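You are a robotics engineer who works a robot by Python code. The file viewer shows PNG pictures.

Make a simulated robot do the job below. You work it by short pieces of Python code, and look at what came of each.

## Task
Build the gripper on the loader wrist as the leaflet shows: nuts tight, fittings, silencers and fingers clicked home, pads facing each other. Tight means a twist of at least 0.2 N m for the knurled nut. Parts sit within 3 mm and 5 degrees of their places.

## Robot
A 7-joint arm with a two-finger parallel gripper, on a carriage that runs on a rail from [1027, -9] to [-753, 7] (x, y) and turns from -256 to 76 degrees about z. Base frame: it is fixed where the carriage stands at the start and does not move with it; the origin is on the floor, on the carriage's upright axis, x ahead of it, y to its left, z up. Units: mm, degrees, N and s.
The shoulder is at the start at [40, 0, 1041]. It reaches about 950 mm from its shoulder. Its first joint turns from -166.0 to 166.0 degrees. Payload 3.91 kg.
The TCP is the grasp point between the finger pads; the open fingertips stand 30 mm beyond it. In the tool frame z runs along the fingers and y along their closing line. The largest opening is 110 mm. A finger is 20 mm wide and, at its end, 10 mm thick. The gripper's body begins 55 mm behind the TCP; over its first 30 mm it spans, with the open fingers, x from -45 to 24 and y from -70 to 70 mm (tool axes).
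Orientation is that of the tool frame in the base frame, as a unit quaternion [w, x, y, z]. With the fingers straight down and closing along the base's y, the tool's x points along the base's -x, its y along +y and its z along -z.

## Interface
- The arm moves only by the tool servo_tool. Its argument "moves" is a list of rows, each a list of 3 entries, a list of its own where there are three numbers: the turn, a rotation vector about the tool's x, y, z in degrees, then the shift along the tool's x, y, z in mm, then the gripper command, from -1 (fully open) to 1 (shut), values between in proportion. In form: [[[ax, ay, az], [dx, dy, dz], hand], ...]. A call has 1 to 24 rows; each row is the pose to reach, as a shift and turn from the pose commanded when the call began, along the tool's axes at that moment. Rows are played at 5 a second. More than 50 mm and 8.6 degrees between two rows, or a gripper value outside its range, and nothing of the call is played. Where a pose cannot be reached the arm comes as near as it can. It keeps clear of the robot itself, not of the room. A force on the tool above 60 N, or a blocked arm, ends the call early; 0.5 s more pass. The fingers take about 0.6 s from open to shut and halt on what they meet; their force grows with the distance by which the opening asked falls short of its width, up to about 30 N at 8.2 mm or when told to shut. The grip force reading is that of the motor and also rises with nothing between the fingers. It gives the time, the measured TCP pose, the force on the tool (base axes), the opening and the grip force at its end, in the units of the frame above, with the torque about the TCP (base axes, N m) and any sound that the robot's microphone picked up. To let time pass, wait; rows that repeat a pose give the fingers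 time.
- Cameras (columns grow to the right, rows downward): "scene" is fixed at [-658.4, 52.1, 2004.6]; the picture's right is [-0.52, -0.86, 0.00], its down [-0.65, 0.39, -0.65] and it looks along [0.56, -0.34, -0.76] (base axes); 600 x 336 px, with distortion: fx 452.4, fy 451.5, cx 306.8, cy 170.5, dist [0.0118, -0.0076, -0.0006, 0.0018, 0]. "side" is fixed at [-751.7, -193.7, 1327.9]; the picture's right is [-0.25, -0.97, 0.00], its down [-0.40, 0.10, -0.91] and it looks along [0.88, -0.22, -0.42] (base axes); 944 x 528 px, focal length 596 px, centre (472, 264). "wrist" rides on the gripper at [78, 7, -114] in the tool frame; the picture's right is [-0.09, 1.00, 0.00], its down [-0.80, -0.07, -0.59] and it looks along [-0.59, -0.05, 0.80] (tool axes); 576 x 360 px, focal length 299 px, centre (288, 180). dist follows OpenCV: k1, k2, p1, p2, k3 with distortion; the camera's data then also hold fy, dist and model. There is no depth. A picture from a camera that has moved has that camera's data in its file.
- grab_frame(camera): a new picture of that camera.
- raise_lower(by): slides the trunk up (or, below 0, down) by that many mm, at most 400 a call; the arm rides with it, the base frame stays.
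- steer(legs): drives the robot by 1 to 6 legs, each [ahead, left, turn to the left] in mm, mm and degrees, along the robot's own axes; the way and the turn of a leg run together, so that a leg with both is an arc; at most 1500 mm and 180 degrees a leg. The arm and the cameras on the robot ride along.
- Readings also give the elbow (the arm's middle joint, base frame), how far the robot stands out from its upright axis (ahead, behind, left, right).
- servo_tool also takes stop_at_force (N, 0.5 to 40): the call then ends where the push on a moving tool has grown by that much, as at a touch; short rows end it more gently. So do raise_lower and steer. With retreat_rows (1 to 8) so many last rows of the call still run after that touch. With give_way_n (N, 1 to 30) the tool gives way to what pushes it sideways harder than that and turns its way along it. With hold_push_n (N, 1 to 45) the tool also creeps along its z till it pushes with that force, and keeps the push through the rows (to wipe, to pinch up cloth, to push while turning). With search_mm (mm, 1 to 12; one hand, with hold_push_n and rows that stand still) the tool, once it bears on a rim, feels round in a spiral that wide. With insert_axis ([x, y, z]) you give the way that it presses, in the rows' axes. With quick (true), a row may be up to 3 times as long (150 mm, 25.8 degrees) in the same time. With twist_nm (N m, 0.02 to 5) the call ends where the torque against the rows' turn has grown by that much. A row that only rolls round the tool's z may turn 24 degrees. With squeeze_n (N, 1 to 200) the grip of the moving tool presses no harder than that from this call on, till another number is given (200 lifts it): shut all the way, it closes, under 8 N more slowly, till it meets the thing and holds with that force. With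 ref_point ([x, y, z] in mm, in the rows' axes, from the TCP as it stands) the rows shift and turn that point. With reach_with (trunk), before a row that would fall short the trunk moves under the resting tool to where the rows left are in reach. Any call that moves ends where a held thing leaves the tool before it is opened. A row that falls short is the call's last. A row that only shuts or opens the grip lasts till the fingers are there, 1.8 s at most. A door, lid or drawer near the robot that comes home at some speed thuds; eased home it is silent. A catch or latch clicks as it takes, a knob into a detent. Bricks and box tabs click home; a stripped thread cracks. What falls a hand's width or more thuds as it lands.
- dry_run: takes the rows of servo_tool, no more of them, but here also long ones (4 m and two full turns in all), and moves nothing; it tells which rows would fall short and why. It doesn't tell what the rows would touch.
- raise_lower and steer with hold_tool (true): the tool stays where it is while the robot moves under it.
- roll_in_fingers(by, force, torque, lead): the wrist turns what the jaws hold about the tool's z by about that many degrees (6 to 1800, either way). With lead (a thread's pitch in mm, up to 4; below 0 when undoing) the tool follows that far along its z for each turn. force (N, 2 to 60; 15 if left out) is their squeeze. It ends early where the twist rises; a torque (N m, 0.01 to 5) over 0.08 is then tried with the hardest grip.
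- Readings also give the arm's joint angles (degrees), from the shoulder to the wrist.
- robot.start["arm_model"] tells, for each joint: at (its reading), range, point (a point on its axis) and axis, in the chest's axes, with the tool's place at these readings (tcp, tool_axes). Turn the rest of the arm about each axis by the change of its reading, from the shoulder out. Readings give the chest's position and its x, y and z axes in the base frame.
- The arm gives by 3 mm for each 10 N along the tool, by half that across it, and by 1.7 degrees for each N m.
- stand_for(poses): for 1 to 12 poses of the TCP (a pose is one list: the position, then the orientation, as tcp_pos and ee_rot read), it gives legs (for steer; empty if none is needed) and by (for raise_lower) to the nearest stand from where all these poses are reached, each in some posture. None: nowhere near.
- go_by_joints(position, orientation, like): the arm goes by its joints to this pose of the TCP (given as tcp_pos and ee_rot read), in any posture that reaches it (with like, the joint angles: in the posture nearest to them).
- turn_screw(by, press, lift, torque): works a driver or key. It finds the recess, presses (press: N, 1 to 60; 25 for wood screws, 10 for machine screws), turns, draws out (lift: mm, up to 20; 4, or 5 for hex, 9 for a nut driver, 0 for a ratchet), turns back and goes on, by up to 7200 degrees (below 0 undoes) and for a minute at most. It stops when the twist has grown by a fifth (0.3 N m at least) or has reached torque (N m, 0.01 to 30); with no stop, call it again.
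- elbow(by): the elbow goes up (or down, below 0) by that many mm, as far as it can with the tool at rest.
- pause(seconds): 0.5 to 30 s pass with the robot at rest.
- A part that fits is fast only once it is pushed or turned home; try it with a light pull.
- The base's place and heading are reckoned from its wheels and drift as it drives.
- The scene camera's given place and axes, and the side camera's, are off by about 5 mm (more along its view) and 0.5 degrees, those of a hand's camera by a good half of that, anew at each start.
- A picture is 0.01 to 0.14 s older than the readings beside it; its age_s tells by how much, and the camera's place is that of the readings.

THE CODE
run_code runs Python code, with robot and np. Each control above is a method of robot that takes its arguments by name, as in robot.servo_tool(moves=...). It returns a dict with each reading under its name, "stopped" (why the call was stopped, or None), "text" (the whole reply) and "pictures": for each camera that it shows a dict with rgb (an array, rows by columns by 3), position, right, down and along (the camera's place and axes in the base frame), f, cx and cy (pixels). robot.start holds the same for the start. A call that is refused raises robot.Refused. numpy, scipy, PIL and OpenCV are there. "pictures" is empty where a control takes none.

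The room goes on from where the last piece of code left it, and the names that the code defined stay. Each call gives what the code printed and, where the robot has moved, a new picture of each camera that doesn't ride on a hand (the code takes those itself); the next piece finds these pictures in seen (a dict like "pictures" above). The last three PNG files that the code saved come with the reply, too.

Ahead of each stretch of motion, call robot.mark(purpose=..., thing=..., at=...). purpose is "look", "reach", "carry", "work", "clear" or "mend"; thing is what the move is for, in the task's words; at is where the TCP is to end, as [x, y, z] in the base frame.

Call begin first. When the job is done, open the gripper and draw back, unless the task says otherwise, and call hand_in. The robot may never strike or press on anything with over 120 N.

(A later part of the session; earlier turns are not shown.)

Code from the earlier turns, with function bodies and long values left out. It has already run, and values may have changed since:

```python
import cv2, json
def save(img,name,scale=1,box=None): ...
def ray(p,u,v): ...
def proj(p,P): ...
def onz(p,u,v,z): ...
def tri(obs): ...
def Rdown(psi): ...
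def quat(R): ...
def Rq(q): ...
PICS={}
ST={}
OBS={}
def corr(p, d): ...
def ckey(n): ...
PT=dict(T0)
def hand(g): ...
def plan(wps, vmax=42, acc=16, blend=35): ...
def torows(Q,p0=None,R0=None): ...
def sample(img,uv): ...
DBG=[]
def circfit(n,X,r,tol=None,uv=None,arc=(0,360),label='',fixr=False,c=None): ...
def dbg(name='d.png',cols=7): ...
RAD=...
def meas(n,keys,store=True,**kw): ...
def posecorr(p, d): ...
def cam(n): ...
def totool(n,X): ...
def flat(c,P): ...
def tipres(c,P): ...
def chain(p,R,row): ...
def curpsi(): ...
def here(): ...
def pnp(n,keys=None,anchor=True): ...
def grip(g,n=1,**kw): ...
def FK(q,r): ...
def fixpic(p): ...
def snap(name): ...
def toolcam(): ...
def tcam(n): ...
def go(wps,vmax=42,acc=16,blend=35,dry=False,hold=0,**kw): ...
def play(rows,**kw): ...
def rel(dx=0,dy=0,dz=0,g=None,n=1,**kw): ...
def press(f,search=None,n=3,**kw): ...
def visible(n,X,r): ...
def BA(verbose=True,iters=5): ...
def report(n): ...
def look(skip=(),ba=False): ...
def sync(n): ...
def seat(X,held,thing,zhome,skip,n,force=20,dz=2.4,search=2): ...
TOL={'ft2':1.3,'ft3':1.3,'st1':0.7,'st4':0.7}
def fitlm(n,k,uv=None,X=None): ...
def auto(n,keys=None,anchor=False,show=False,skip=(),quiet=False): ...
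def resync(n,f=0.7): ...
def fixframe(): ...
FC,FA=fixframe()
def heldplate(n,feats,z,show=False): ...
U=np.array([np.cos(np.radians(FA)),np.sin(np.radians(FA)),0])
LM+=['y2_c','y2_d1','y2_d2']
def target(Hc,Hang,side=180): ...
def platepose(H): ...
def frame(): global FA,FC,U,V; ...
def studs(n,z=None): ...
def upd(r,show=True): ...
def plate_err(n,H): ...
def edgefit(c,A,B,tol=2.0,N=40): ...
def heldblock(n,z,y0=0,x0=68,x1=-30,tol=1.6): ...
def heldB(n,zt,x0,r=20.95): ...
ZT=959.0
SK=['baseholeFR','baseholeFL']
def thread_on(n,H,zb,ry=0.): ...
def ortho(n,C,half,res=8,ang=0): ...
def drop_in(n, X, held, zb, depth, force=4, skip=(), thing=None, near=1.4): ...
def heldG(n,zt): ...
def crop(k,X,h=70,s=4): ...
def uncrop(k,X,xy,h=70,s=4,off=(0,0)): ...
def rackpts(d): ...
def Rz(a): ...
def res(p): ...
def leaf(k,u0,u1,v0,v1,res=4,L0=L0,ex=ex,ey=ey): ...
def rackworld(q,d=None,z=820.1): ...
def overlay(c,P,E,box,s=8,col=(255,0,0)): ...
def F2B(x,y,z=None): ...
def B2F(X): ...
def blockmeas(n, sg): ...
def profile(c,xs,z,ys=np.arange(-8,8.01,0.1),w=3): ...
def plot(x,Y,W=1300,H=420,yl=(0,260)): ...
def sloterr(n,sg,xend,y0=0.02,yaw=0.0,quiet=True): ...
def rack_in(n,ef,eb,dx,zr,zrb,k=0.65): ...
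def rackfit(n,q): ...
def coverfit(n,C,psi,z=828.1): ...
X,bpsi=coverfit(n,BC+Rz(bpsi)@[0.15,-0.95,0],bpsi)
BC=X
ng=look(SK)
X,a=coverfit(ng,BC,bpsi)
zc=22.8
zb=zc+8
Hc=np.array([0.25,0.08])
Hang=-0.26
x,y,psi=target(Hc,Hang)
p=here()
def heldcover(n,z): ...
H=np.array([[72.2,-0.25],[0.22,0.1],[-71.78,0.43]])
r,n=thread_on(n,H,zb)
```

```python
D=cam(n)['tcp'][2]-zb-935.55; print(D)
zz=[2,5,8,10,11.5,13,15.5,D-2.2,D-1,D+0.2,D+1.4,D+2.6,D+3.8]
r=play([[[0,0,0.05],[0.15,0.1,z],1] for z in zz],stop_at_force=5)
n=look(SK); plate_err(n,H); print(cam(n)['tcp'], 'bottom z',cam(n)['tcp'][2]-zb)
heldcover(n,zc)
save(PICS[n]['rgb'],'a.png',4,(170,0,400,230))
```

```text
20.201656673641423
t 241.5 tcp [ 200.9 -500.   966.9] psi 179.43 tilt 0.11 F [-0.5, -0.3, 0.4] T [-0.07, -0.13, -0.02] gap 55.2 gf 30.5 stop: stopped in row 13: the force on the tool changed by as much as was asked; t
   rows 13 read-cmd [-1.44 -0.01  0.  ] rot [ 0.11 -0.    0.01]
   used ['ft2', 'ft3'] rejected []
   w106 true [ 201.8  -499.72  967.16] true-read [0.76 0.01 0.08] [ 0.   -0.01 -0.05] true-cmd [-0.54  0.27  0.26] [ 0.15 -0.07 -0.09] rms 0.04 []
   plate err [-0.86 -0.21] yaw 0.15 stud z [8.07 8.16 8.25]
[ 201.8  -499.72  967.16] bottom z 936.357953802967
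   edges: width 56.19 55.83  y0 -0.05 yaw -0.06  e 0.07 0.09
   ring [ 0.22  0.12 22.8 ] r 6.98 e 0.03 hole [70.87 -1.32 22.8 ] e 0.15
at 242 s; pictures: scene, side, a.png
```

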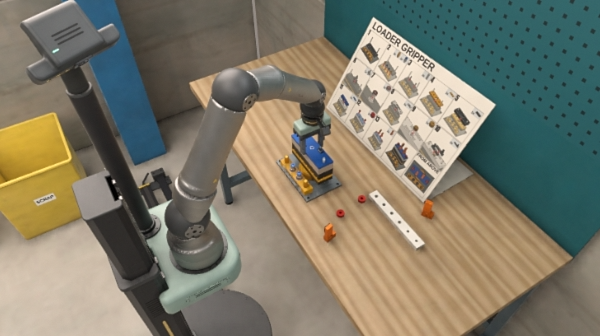

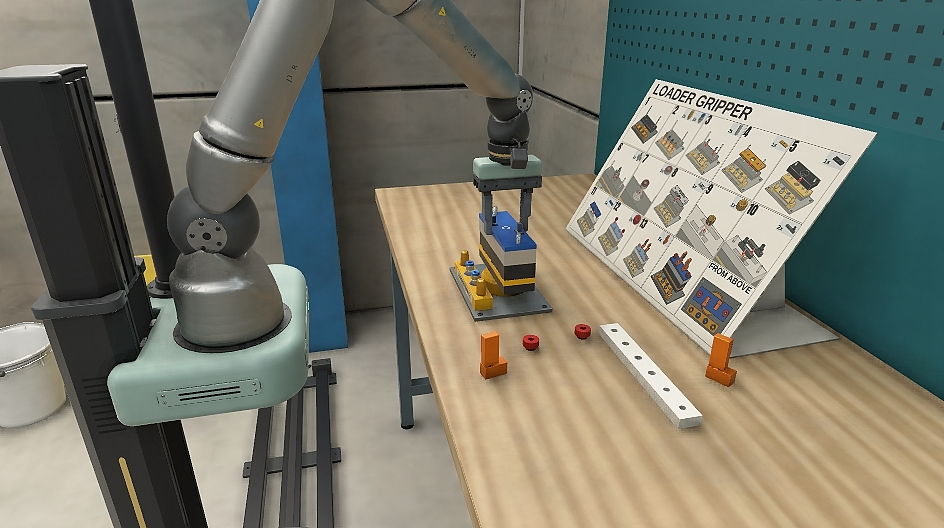

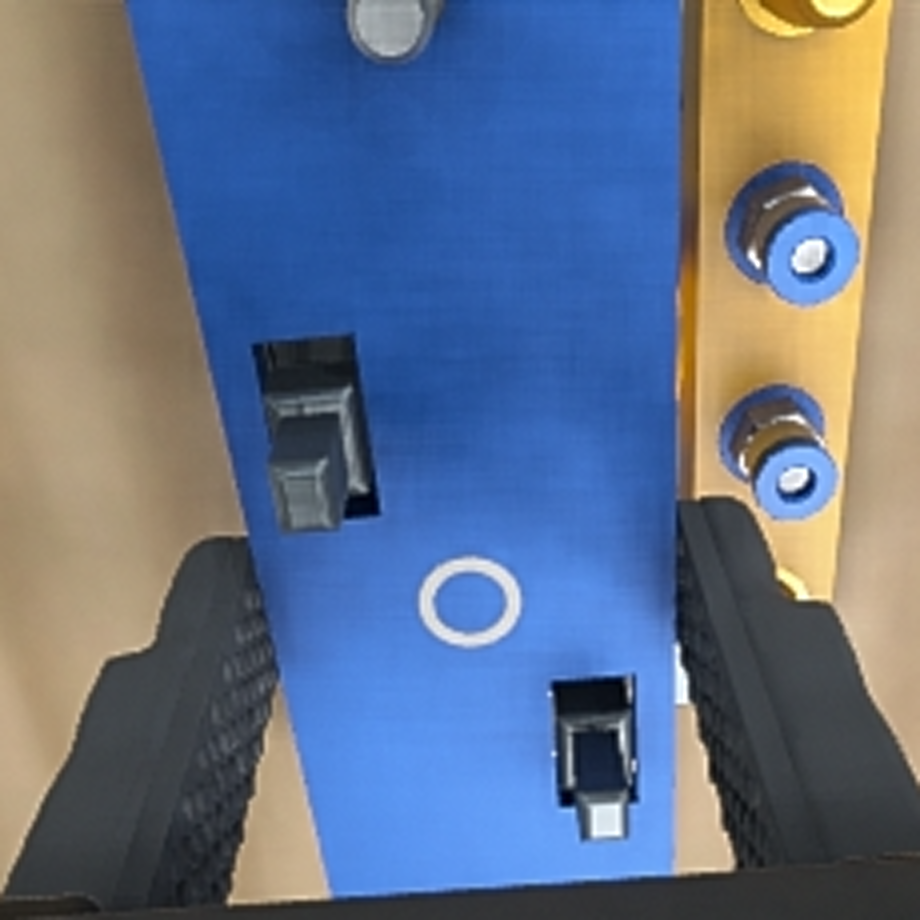

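```python
resync(n,0.6)
robot.mark(purpose='clear',thing='blue cover',at=[202.,-499.7,1002.])
play([[[0,0,0],[0,0,0],hand(64)],[[0,0,0],[0,0,-3],hand(66)],[[0,0,0],[0,0,-16],hand(66)],[[0,0,0],[0,0,-36],hand(66)]])
nc=look(SK); resync(nc,0.6)
for z in (943,943.6,944.2):
    X,r_,uv,e=circfit(nc,[202.4,-499.8,z],7.05,tol=1.3); c=cam(nc)
    L=edgefit(c,F2B(-60,28,z),F2B(-12,28,z),1.5); R_=edgefit(c,F2B(-60,-28,z),F2B(-12,-28,z),1.5)
    print(z,X.round(2),round(r_,2),np.linalg.norm(L[0]-R_[0]).round(2),np.linalg.norm(L[1]-R_[1]).round(2))
DBG.clear()
save(PICS[nc]['rgb'],'c.png',2)
print(PT['nut1'],PT['nut2'])
for nm in ('nut1','nut2'):
    for k in PICS:
        c=cam(k); uv=proj(c,np.array(PT[nm]))[0]; dd=np.array(PT[nm])-c['position']
        if 15<uv[0]<560 and 15<uv[1]<215 and k[0]=='w' and dd@np.array(c['along'])>0: print(nm,k,uv.round(0),round(np.linalg.norm(dd)),round(np.degrees(np.arcsin(-dd[2]/np.linalg.norm(dd)))),end=' | ')
    print()
```

```text
t 243.2 tcp [ 201.  -499.  1002.4] psi 179.31 tilt 0.16 F [0.8, -0.1, 0.3] T [-0.03, 0.03, -0.02] gap 65.5 gf 0.0 stop: 
   rows 4 read-cmd [-0.99  0.89 -0.65] rot [ 0.02 -0.07 -0.05]
   used ['ft2', 'ft3'] rejected []
   w107 true [ 201.35 -499.96 1002.53] true-read [ 0.03 -0.65  0.07] [-0.03  0.   -0.05] true-cmd [-0.64 -0.07 -0.53] [ 0.01 -0.05 -0.12] rms 0.06 []
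943 [ 202.14 -499.38  943.  ] 7.1 56.41 56.08
943.6 [ 201.85 -499.36  943.6 ] 7.08 56.09 56.67
944.2 [ 201.57 -499.33  944.2 ] 7.05 56.0 55.75
[  -1.76 -480.02  836.04] [   8.92 -572.24  836.09]
nut1 w1 [182. 116.] 331 60 | nut1 w2 [145. 171.] 255 48 | nut1 w3 [134. 195.] 234 44 | nut1 w4 [134. 194.] 234 44 | nut1 w5 [ 58. 182.] 295 40 | nut1 w6 [ 56. 188.] 294 39 | nut1 w7 [ 49. 194.] 287 37 | nut1 w8 [436. 198.] 253 43 | nut1 w16 [102. 187.] 264 42 | nut1 w17 [100. 188.] 261 42 | nut1 w18 [101. 189.] 260 42 | nut1 w19 [ 94. 196.] 255 41 | 
nut2 w1 [214. 187.] 370 50 | nut2 w92 [345. 207.] 381 48 |
at 243 s; pictures: scene, side, c.png
```

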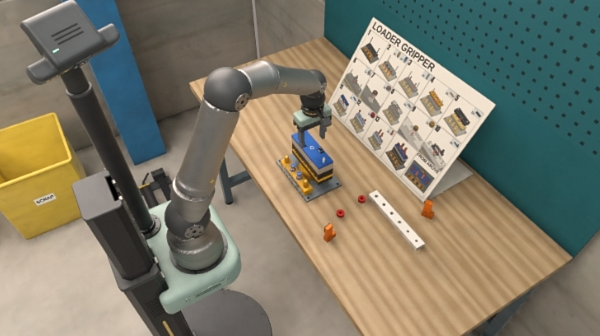

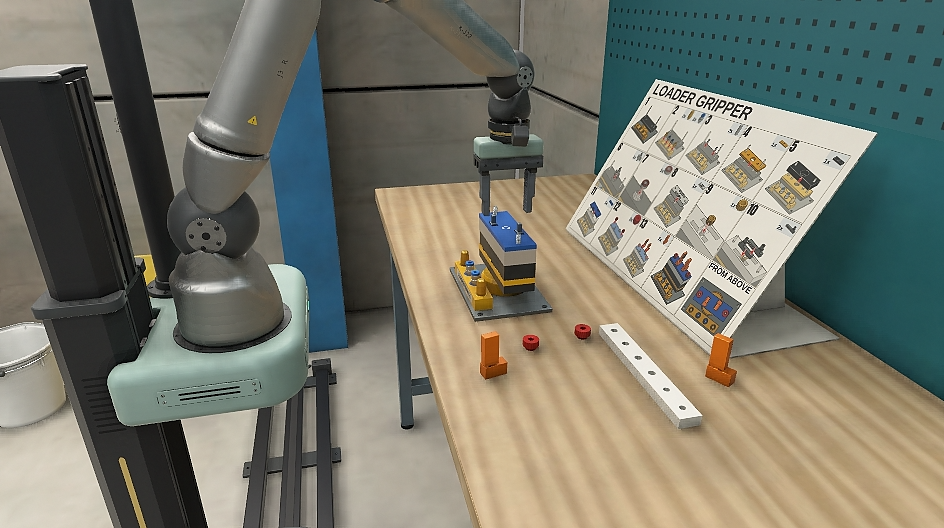

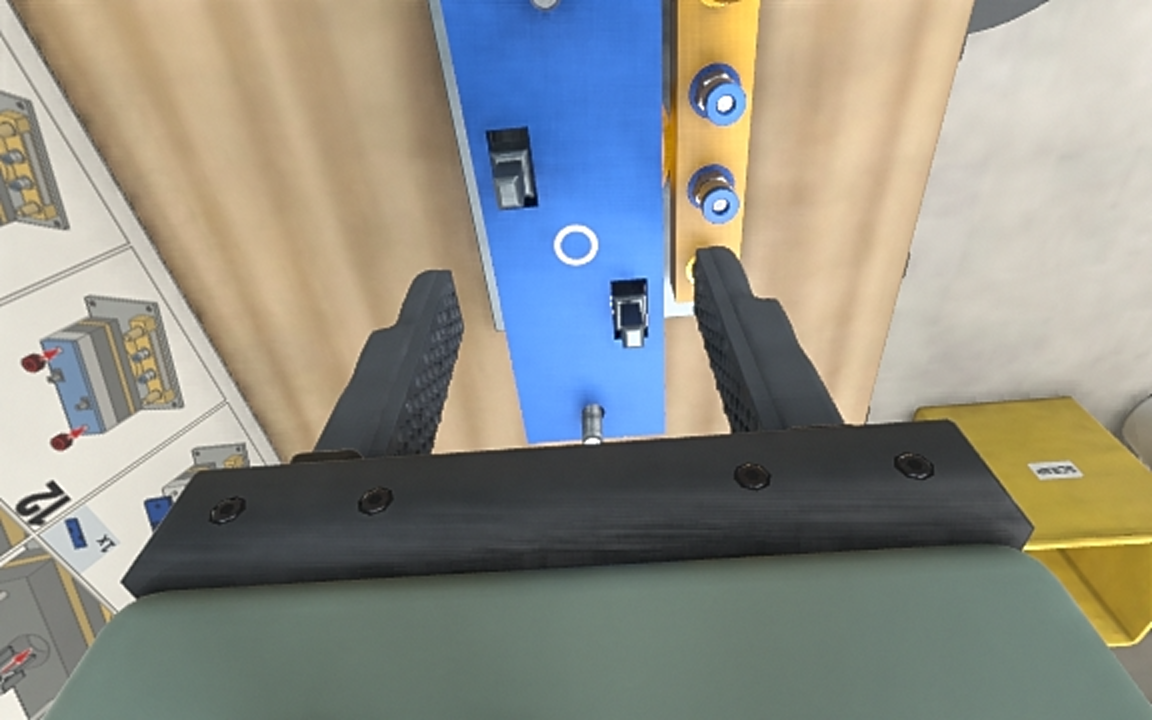

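```python
SA=np.r_[(FC+72*U)[:2],ZT]; SB=np.r_[(FC-72*U)[:2],ZT]; print(SA,SB,PT['studA_top'],PT['studB_top'])
c1=[crop(k,PT['nut1']-[0,0,6],h=25,s=8) for k in ('w3','w8','w19','w7')]
c2=[crop(k,PT[m]-[0,0,6],h=16.67,s=12) if False else cv2.resize(crop(k,PT[m]-[0,0,6],h=16,s=12),(400,400)) for k,m in (('S2','nut1'),('S2','nut2'),('w89','nut2'),('w92','nut2'))]
save(np.vstack([np.hstack(c1),np.hstack(c2)]),'a.png')
L=[]
for nm,X in (('A',SA),('B',SB)):
    for k in PICS:
        if k[0]!='w': continue
        c=cam(k); uv=proj(c,X-[0,0,8])[0]; dd=X-c['position']
        if 15<uv[0]<560 and 15<uv[1]<205 and dd@np.array(c['along'])>0:
            L.append((np.linalg.norm(proj(c,X)[0]-proj(c,X-[0,0,10])[0]),nm,k,uv.round(0)))
L.sort(key=lambda t:-t[0]); print(L[:16])
cs=[crop(k,(SA if nm=='A' else SB)-[0,0,10],h=33,s=6) for _,nm,k,_2 in L[:12]]
save(np.vstack([np.hstack(cs[i:i+4]) for i in (0,4,8)]),'b.png')
```

```text
[ 274.46 -500.52  959.  ] [ 130.47 -499.13  959.  ] [ 275.06 -500.7   958.88] [ 130.65 -499.58  959.15]
[(np.float64(12.698241521726448), 'A', 'w1', array([528., 179.])), (np.float64(10.715319590142727), 'B', 'w50', array([255.,  31.])), (np.float64(9.023090928089644), 'B', 'w92', array([270., 193.])), (np.float64(8.958367385052716), 'A', 'w99', array([271., 193.])), (np.float64(8.848499460396026), 'B', 'w1', array([324., 192.])), (np.float64(7.706359737385959), 'B', 'w58', array([262.,  24.])), (np.float64(6.235286234432607), 'B', 'w57', array([262.,  15.]))]
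Traceback (most recent call last):
  File "code105", line 15, in <module>
    save(np.vstack([np.hstack(cs[i:i+4]) for i in (0,4,8)]),'b.png')
                    ~~~~~~~~~^^^^^^^^^^^
ValueError: need at least one array to concatenate
at 243 s; pictures: a.png
```

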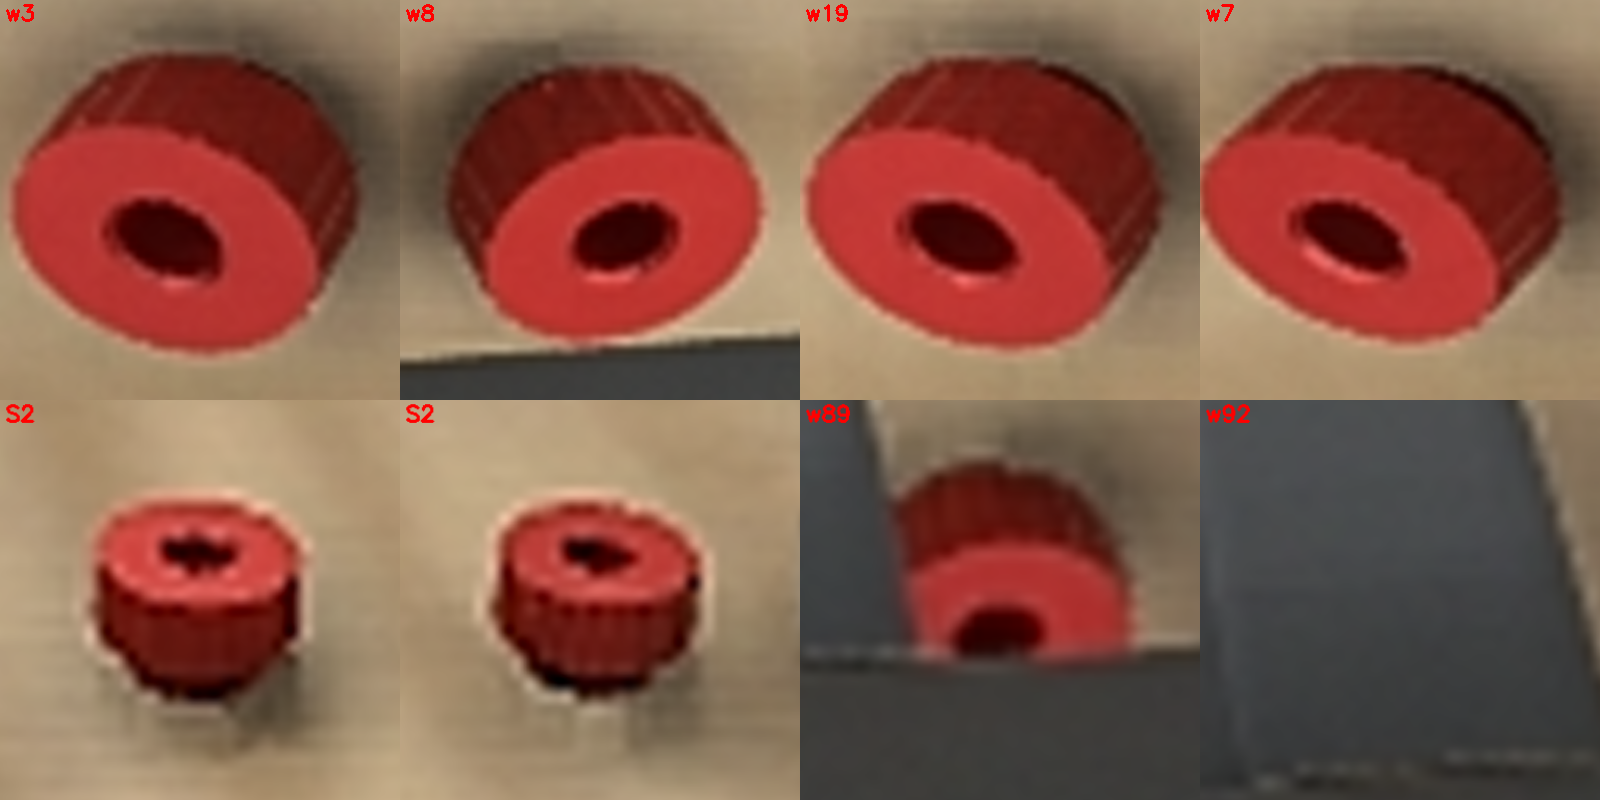

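```python
cs=[crop(k,(SA if nm=='A' else SB)-[0,0,10],h=25,s=8) for _,nm,k,_2 in L[:6]]+[crop('S2',SB-[0,0,10],h=25,s=8),crop('ov0',SA-[0,0,10],h=25,s=8)]
save(np.vstack([np.hstack(cs[i:i+4]) for i in (0,4)]),'b.png')
save(leaf('w103',100,260,0,130,7),'a.png')
```

```text
at 243 s; pictures: b.png, a.png
```

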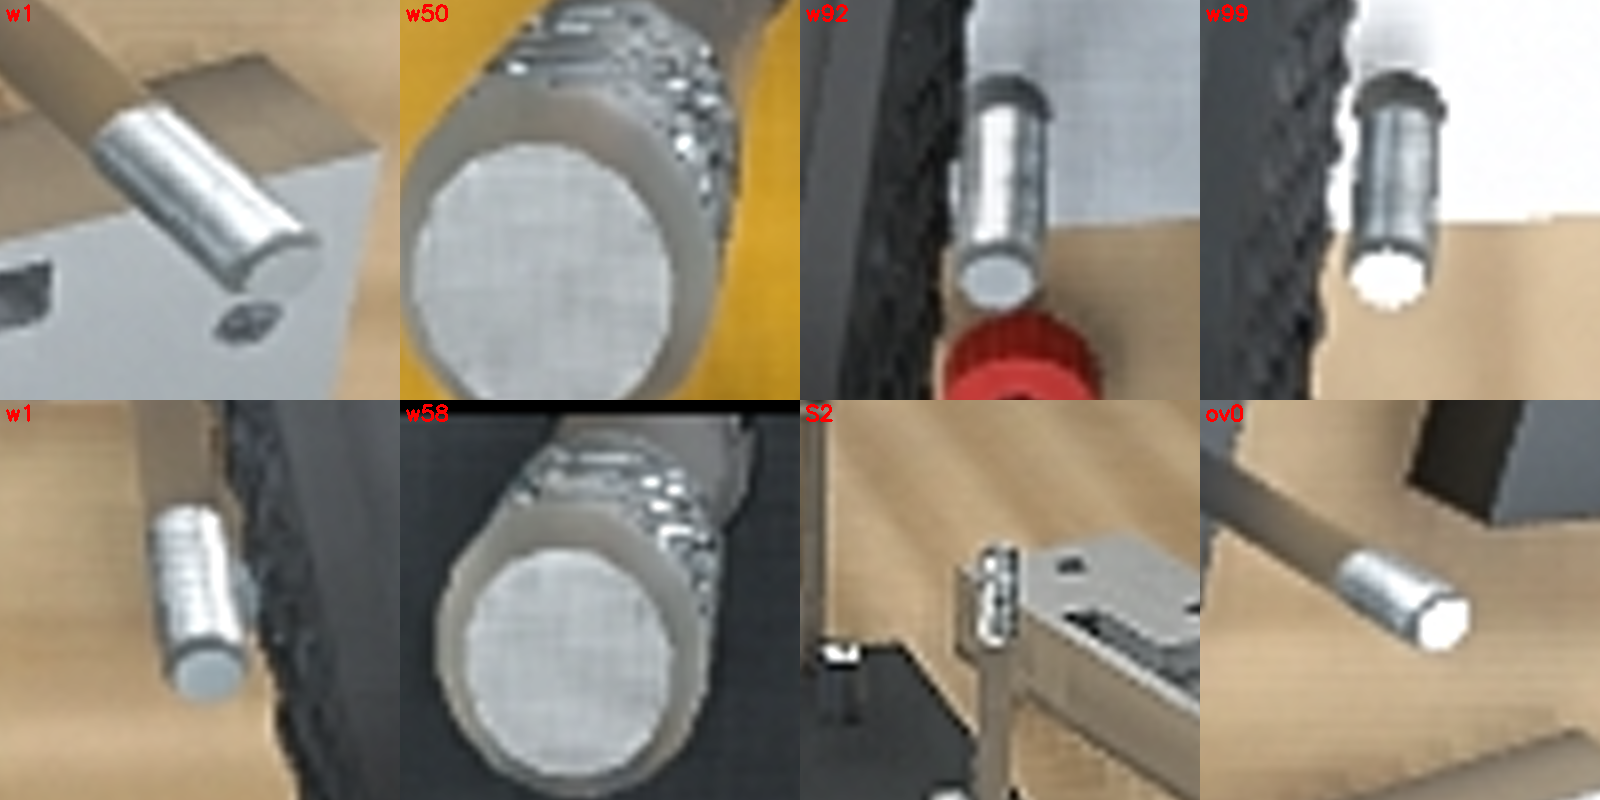

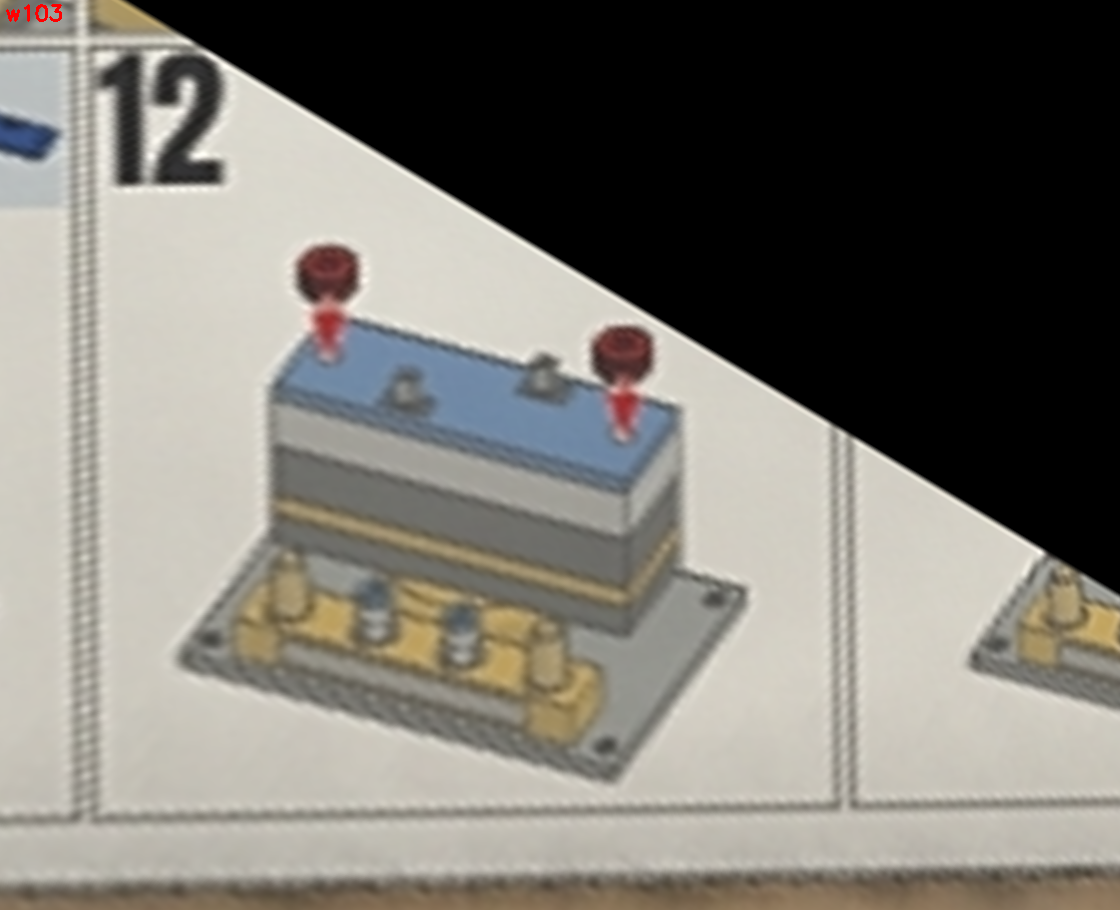

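```python
N1=np.array(PT['nut1']); N2=np.array(PT['nut2'])
PT['ring']=np.array([201.85,-499.36,943.7]); RAD['ring']=7.07; TOL['ring']=1.2
robot.mark(purpose='reach',thing='knurled nut',at=[float(N1[0]),float(N1[1]),854.5])
go([(95,-490,1008,179.4,52),(N1[0]+14,N1[1]-1,965,179.4,40),(N1[0],N1[1],915,179.4,38),(N1[0],N1[1],876,179.4,38,30)])
n=look(SK)
X,r_,uv,e=circfit(n,N1,12,tol=1.5); print(X,r_,e); X2,r_,uv,e=circfit(n,N1,4.35,tol=1.2); print(X2,r_,e); DBG.clear()
print(totool(n,X))
save(PICS[n]['rgb'],'a.png',2.5)
```

```text
t 245.7 tcp [  -2.5 -478.5  874.4] psi 179.31 tilt 0.11 F [-0.9, 0.4, 0.2] T [-0.01, 0.01, 0.01] gap 38.2 gf 0.0 stop: 
   rows 10 read-cmd [-0.74  1.52 -1.6 ] rot [-0.11  0.   -0.09]
   used ['nut2'] rejected [('nut1', 5.11, 0.06), ('wh1', 5.56, 0.07)]
   w108 true [  -2.9  -478.8   874.51] true-read [0.12 0.03 0.05] [-0. -0.  0.] true-cmd [-1.14  1.21 -1.49] [-0.11  0.   -0.1 ] rms 0.00 []
[  -1.48 -480.41  836.04] 12.702354457201716 0.07286968969208107
[  -1.32 -480.39  836.04] 5.118096142871916 0.05690716873832802
[-1.44 -1.52 38.48]
at 246 s; pictures: scene, side, a.png
```

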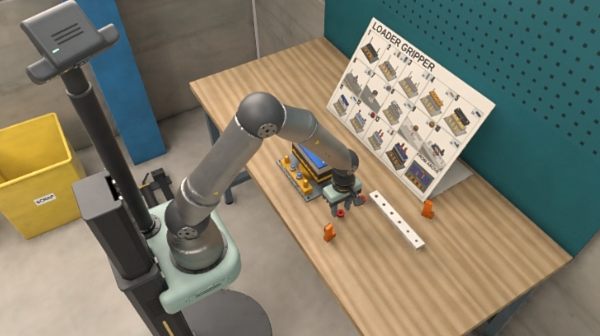

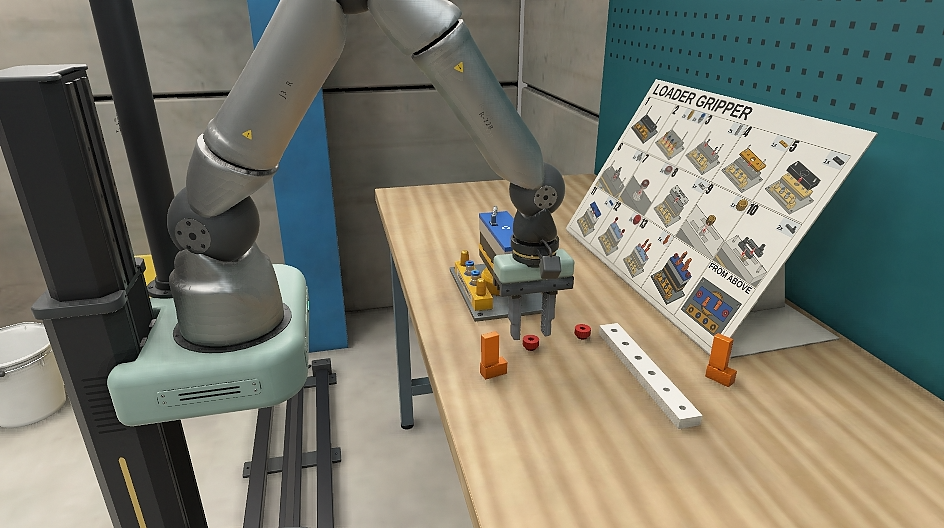

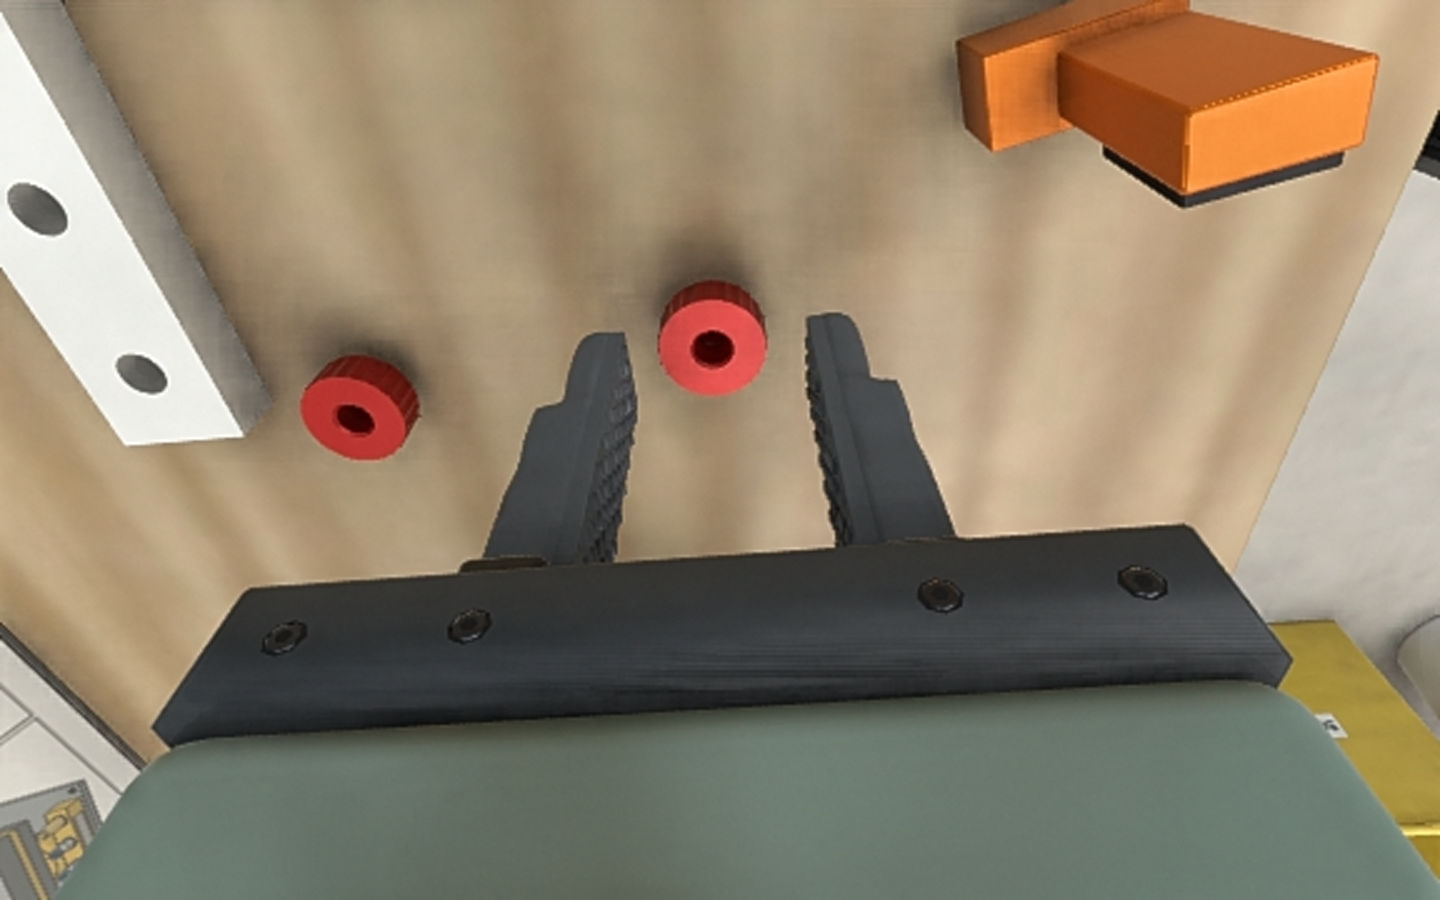

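```python
LM.remove('nut1'); nh=n
N1=X.copy(); t=totool(n,[*N1[:2],854.5])
play([[[0,0,0],[0.8*t[0]*k,0.8*t[1]*k,t[2]*f],hand(g)] for k,f,g in ((0.7,0.3,37),(1,0.72,34),(1,1,33))])
n=look(SK)
for z in (835.5,836,836.5,837):
    a=circfit(nh,[*N1[:2],z],12.7,tol=1.3); b=circfit(n,[*N1[:2],z],12.7,tol=1.3,arc=(100,260)); b2=circfit(n,[*N1[:2],z],5.1,tol=0.5); a2=circfit(nh,[*N1[:2],z],5.1,tol=0.5)
    print(z,a[0].round(2),round(a[1],2),a2[0].round(2),round(a2[1],2),'|',b[0].round(2),round(b[1],2),b2[0].round(2),round(b2[1],2))
DBG.clear()
b=circfit(n,N1,12.7,tol=1.3); print(cam(n)['tcp'],totool(n,b[0]),b[1],b[3]); DBG.clear()
save(PICS[n]['rgb'],'a.png',6,(220,100,360,210))
```

```text
t 247.0 tcp [  -0.8 -480.3  856.3] psi 179.31 tilt 0.11 F [-0.2, -0.2, 0.0] T [0.01, -0.01, 0.03] gap 32.7 gf 0.2 stop: 
   rows 3 read-cmd [-0.18  0.97  0.31] rot [-0.11  0.   -0.09]
   used ['nut2'] rejected [('wh1', 5.52, 0.08)]
   w109 true [  -1.15 -481.01  855.84] true-read [-0.01 -0.03  0.02] [-0. -0. -0.] true-cmd [-0.53  0.26 -0.15] [-0.09 -0.02 -0.04] rms 0.00 []
835.5 [  -1.19 -480.45  835.5 ] 12.75 [  -1.02 -480.43  835.5 ] 5.14 | [  -1.11 -480.44  835.5 ] 12.73 [  -0.92 -480.47  835.5 ] 5.14
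836 [  -1.46 -480.41  836.  ] 12.71 [  -1.3  -480.39  836.  ] 5.12 | [  -1.42 -480.41  836.  ] 12.69 [  -1.22 -480.44  836.  ] 5.12
836.5 [  -1.73 -480.38  836.5 ] 12.66 [  -1.57 -480.36  836.5 ] 5.1 | [  -1.72 -480.39  836.5 ] 12.64 [  -1.52 -480.41  836.5 ] 5.1
837 [  -2.   -480.35  837.  ] 12.62 [  -1.84 -480.33  837.  ] 5.09 | [  -2.02 -480.36  837.  ] 12.59 [  -1.82 -480.38  837.  ] 5.08
[  -1.15 -481.01  855.84] [ 0.28  0.61 19.8 ] 12.692220892909091 0.06328371784456177
at 247 s; pictures: scene, side, a.png
```

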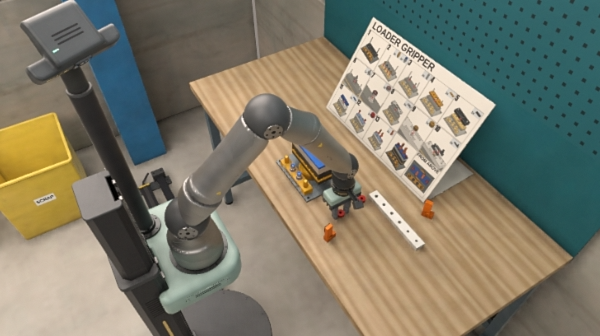

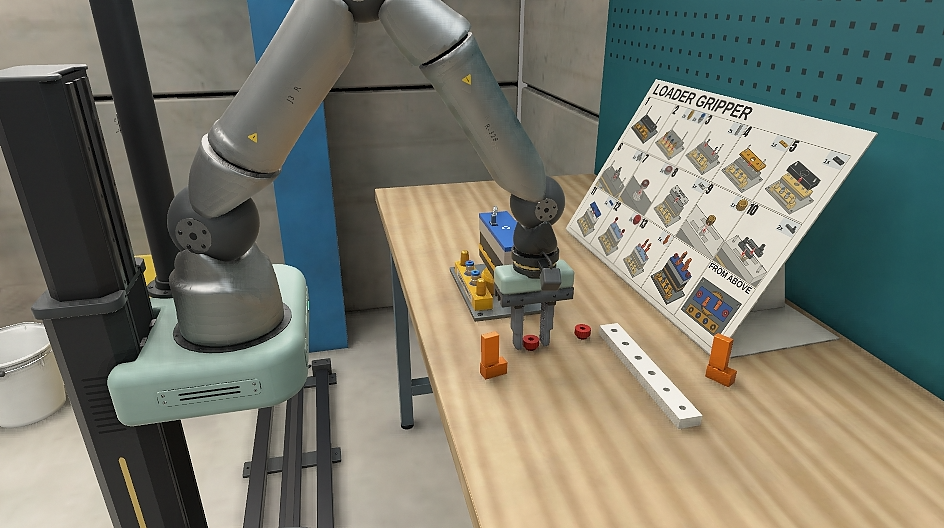

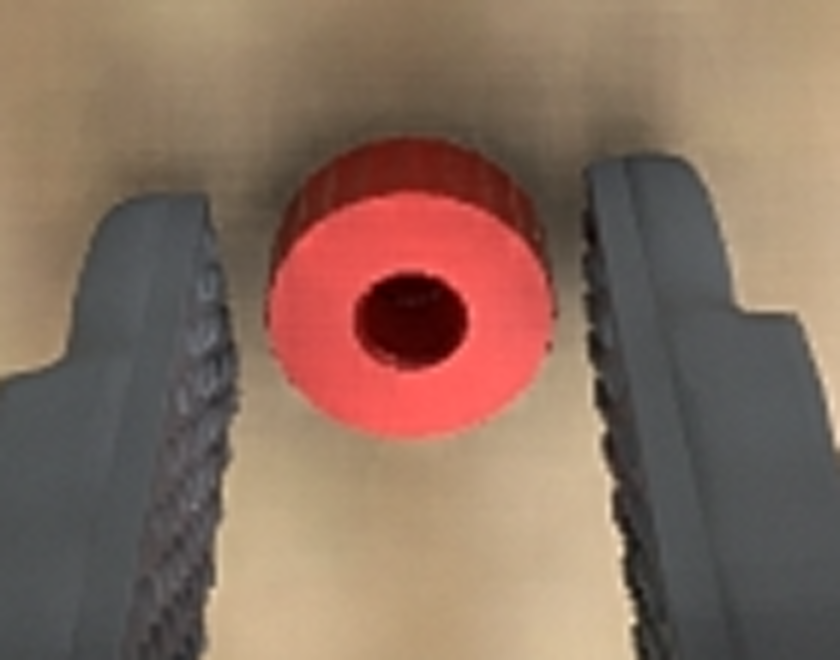

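```python
d=[0.4,0.4,1.0]
play([[[0,0,0],d,hand(29.5)]]+[[[0,0,0],d,1]]*3)
ng=look(SK); c=cam(ng); NT=836.4; znt=c['tcp'][2]-NT; znb=c['tcp'][2]-820.1
def heldnut(n,z):
    tc=tcam(n); a=circfit(n,[0,0,z],12.65,tol=1.6,c=tc); b=circfit(n,a[0],5.1,tol=0.5,c=tc); DBG.clear()
    print('   nut',a[0].round(2),'r %.2f e %.2f'%(a[1],a[3]),'hole',b[0].round(2),'r %.2f e %.2f'%(b[1],b[3])); return (a[0][:2]+b[0][:2])/2
held=heldnut(ng,znt); print(c['tcp'],znt,znb)
assert 23<ST['r']['finger_gap']<26
resync(ng,0.5)
SA=np.array([274.55,-500.55,959.]); SB=np.array([130.5,-499.3,959.])
T=SA-Rdown(179.4)@[held[0],held[1],0]
robot.mark(purpose='carry',thing='knurled nut',at=[float(T[0]),float(T[1]),990.])
p=here()
go([(p[0],p[1],880,None,0,16),(45,-484,1000,179.4,0),(130,-490,1020,179.4,0),(T[0],T[1],1016,179.4,0),(T[0],T[1],959+5+znb,179.4,0,12)],vmax=38,acc=14,blend=25)
if 'ring' not in LM: LM.append('ring')
n=look(SK); held=heldnut(n,znt); print('stud in tool',totool(n,SA))
save(PICS[n]['rgb'],'a.png',2.5)
```

```text
t 247.9 tcp [  -0.5 -480.7  854.5] psi 179.31 tilt 0.11 F [0.5, -0.1, 0.7] T [0.01, -0.01, 0.02] gap 24.8 gf 30.2 stop: 
   | mean force: [0.04, -0.12, -0.1]
   rows 4 read-cmd [ 0.52  0.17 -0.49] rot [-0.11  0.   -0.09]
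   used ['nut2'] rejected [('wh1', 5.56, 0.07)]
   w110 true [  -1.42 -480.8   854.62] true-read [-0.   -0.28  0.2 ] [-0.01 -0.   -0.  ] true-cmd [-0.4   0.07 -0.37] [-0.13 -0.01 -0.06] rms 0.00 []
   nut [ 0.52  0.06 18.22] r 12.67 e 0.05 hole [ 0.37  0.03 18.22] r 5.09 e 0.05
[  -1.42 -480.8   854.62] 18.2172571103348 34.517257110334754
t 251.2 tcp [ 276.9 -499.4  998.4] psi 179.31 tilt 0.11 F [0.5, 0.0, -0.4] T [0.01, 0.02, 0.0] gap 24.8 gf 29.2 stop: 
   rows 14 read-cmd [ 1.9   1.2  -0.12] rot [-0.11  0.   -0.09]
   used [] rejected []
   nut [ 0.52  0.07 18.22] r 12.66 e 0.05 hole [ 0.35  0.03 18.22] r 5.09 e 0.06
stud in tool [ 1.77 -0.56 39.88]
at 251 s; pictures: scene, side, a.png
```

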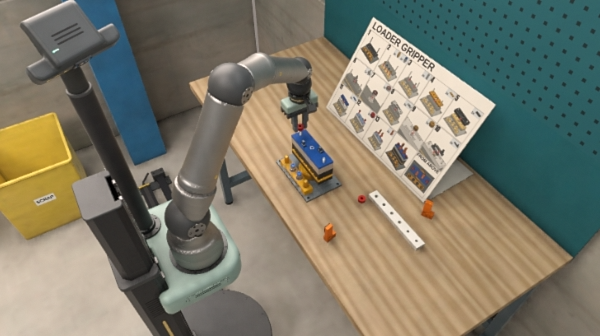

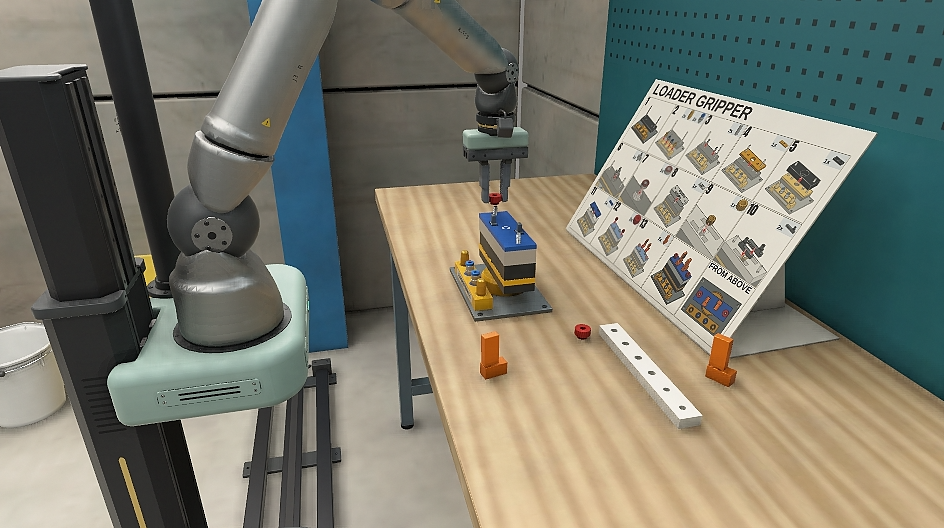

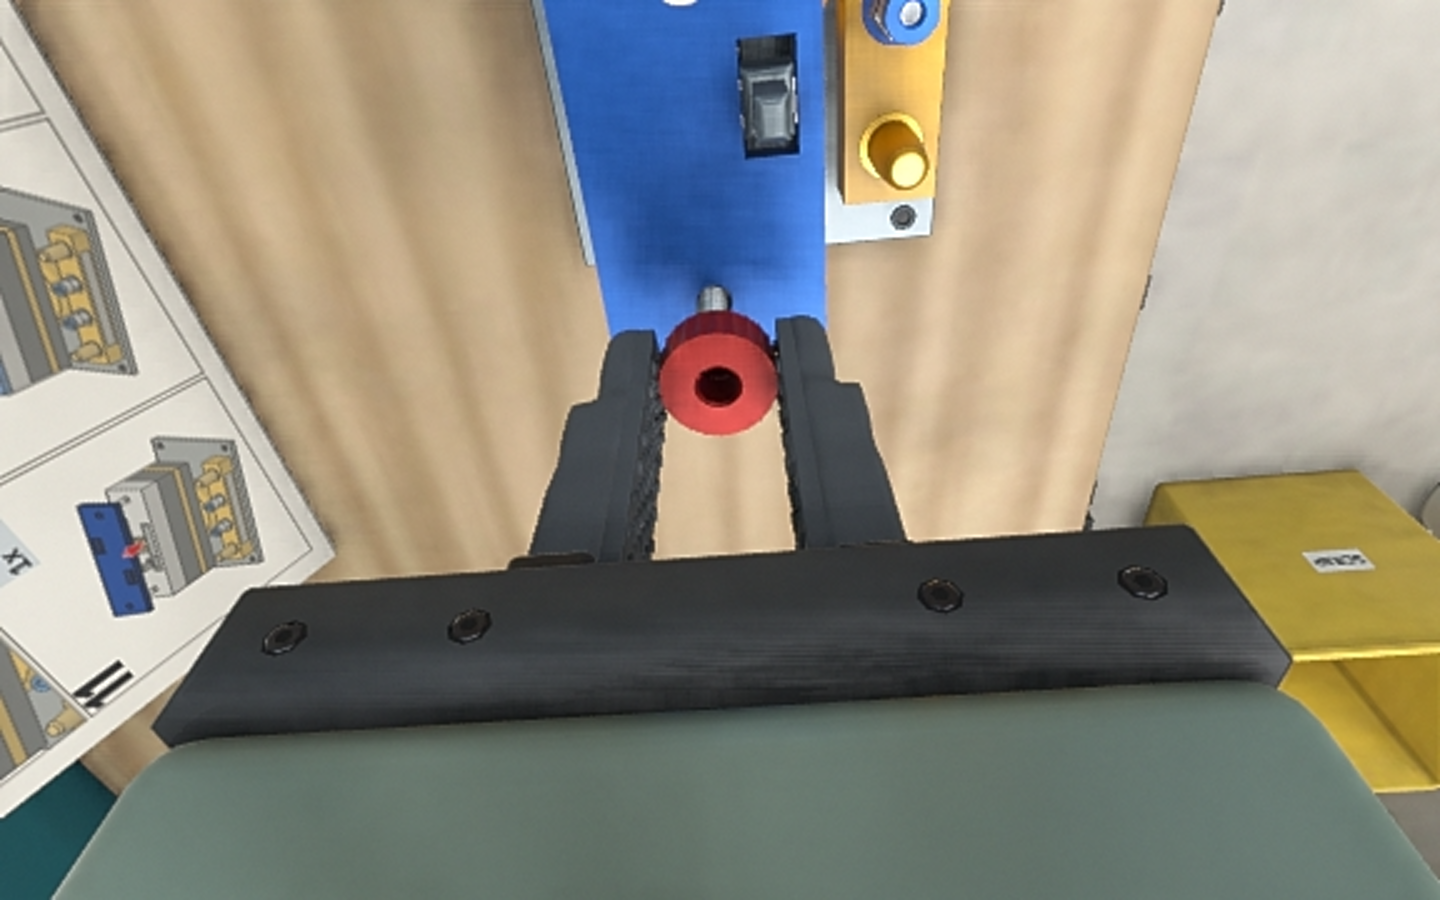

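```python
c=cam(n)
for k in ['baseholeFL','baseholeFR','baseholeNL','baseholeNR','st1','st4','ft3']:
    if k in PT: print(k,np.round(PT[k],2),proj(c,PT[k])[0].round(1),visible(n,PT[k],RAD[k]),sum(1 for nn,kk in OBS if kk==k))
P={'a':SA+[0,0,-15.3]}
th=np.linspace(0,2*np.pi,25); E=[]
for i,a in enumerate(th): P[i]=SA+[4*np.cos(a),4*np.sin(a),-15.3]; P[100+i]=SA+[4*np.cos(a),4*np.sin(a),0]
E=[(i,i+1) for i in range(24)]+[(100+i,101+i) for i in range(24)]+[(6,106),(18,118)]
save(overlay(c,P,E,(262,100,310,150),14),'a.png')
```

```text
baseholeFL [ 299.31 -428.84  828.57] [362.4  87. ] True 11
baseholeFR [ 298.37 -544.78  828.62] [245.   97.9] True 4
baseholeNL [ 107.07 -427.04  828.55] [ 380.  -230.7] False 26
baseholeNR [ 106.05 -543.03  828.58] [ 189.7 -202.6] False 15
st1 [ 265.81 -439.42  875.05] [362.7  66.7] True 0
st4 [ 139.82 -438.08  875.63] [ 376.1 -174. ] False 0
ft3 [ 182.06 -437.81  872.63] [370.5 -71.4] False 50
at 251 s; pictures: a.png
```

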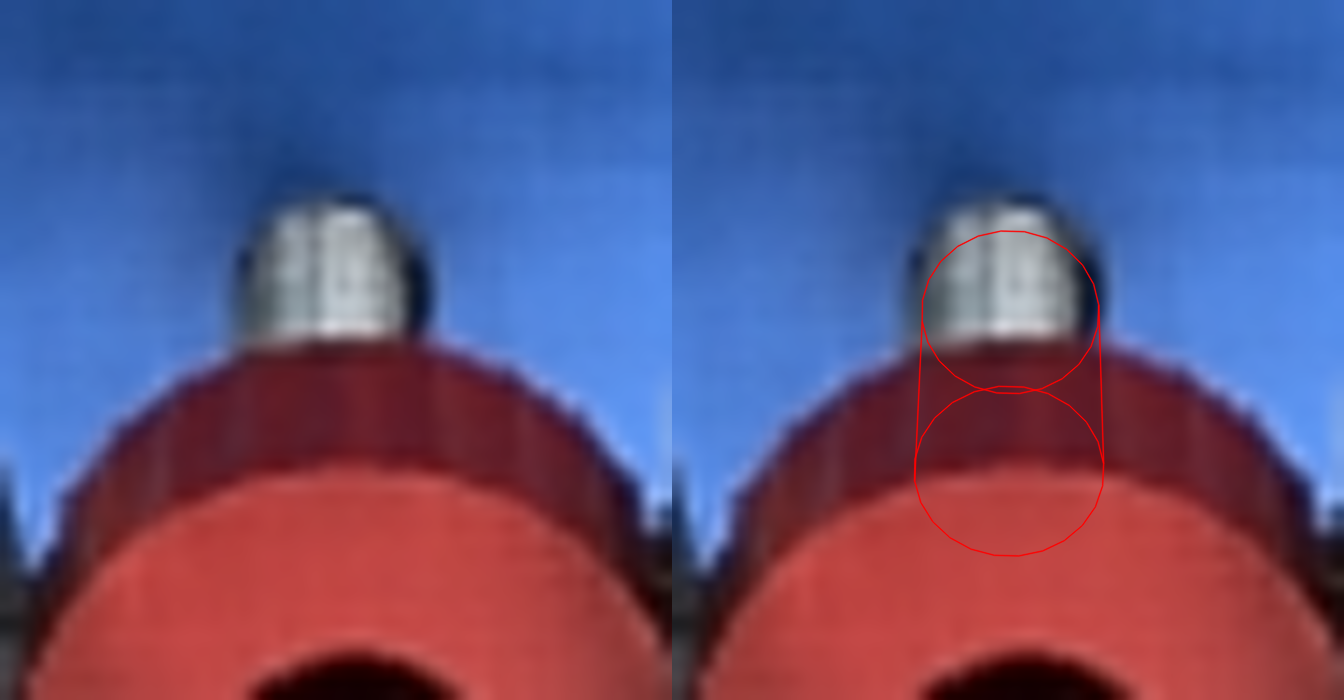

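```python
ZC=943.7
def winfit(n,sg,tol=1.3,off=(0,0)):
    c=cam(n); x0,x1,y0,y1=14,38,10.3,22.3; f=lambda x,y:F2B(sg*x+off[0],sg*y+off[1],ZC)
    Ls=[edgefit(c,f(x0+1.5,y0),f(x1-1.5,y0),tol),edgefit(c,f(x1,y0+1.2),f(x1,y1-1.2),tol),edgefit(c,f(x1-1.5,y1),f(x0+1.5,y1),tol),edgefit(c,f(x0,y1-1.2),f(x0,y0+1.2),tol)]
    return [(sg*B2F(a)[:2]).round(2).tolist()+(sg*B2F(b)[:2]).round(2).tolist()+[round(float(e),2)] for a,b,e in Ls]
for sg in (1,-1): print('w107',sg,winfit(nc,sg))
print(n,winfit(n,1,2.0))
auto(n,skip=['baseholeFR']); print(n,winfit(n,1)); print('stud in tool',totool(n,SA))
save(np.vstack([ortho(k,F2B(45,0,ZC),(45,32),12,FA) for k in (nc,n)]),'b.png')
save(overlay(cam(n),P,E,(262,100,310,150),14),'a.png')
```

```text
w107 1 [[15.5, 10.67, 36.5, 10.54, 0.06], [39.7, 11.5, 38.68, 21.1, 0.24], [36.5, 21.79, 15.5, 22.38, 0.05], [13.37, 21.1, 13.33, 11.5, 0.08]]
w107 -1 [[15.5, 10.06, 36.5, 10.04, 0.07], [38.71, 11.5, 38.8, 21.1, 0.06], [36.5, 22.36, 15.5, 22.58, 0.21], [14.58, 21.1, 14.81, 11.5, 0.06]]
w111 [[15.5, 9.66, 36.5, 9.85, 0.29], [37.0, 11.5, 37.09, 21.1, 0.06], [36.5, 22.01, 15.5, 22.02, 0.25], [13.28, 21.1, 13.22, 11.5, 0.05]]
   used ['baseholeFL'] rejected []
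   w111 true [ 276.29 -499.03  999.04] true-read [-0.02  0.88  0.16] [ 0.06 -0.    0.01] true-cmd [1.29 1.57 0.52] [-0.09 -0.03 -0.07] rms 0.02 []
w111 [[15.5, 10.49, 36.5, 10.76, 0.18], [37.0, 11.5, 37.07, 21.1, 0.06], [36.5, 22.96, 15.5, 22.96, 0.3], [13.28, 21.1, 13.22, 11.5, 0.05]]
stud in tool [ 1.74 -1.47 40.04]
at 251 s; pictures: b.png, a.png
```

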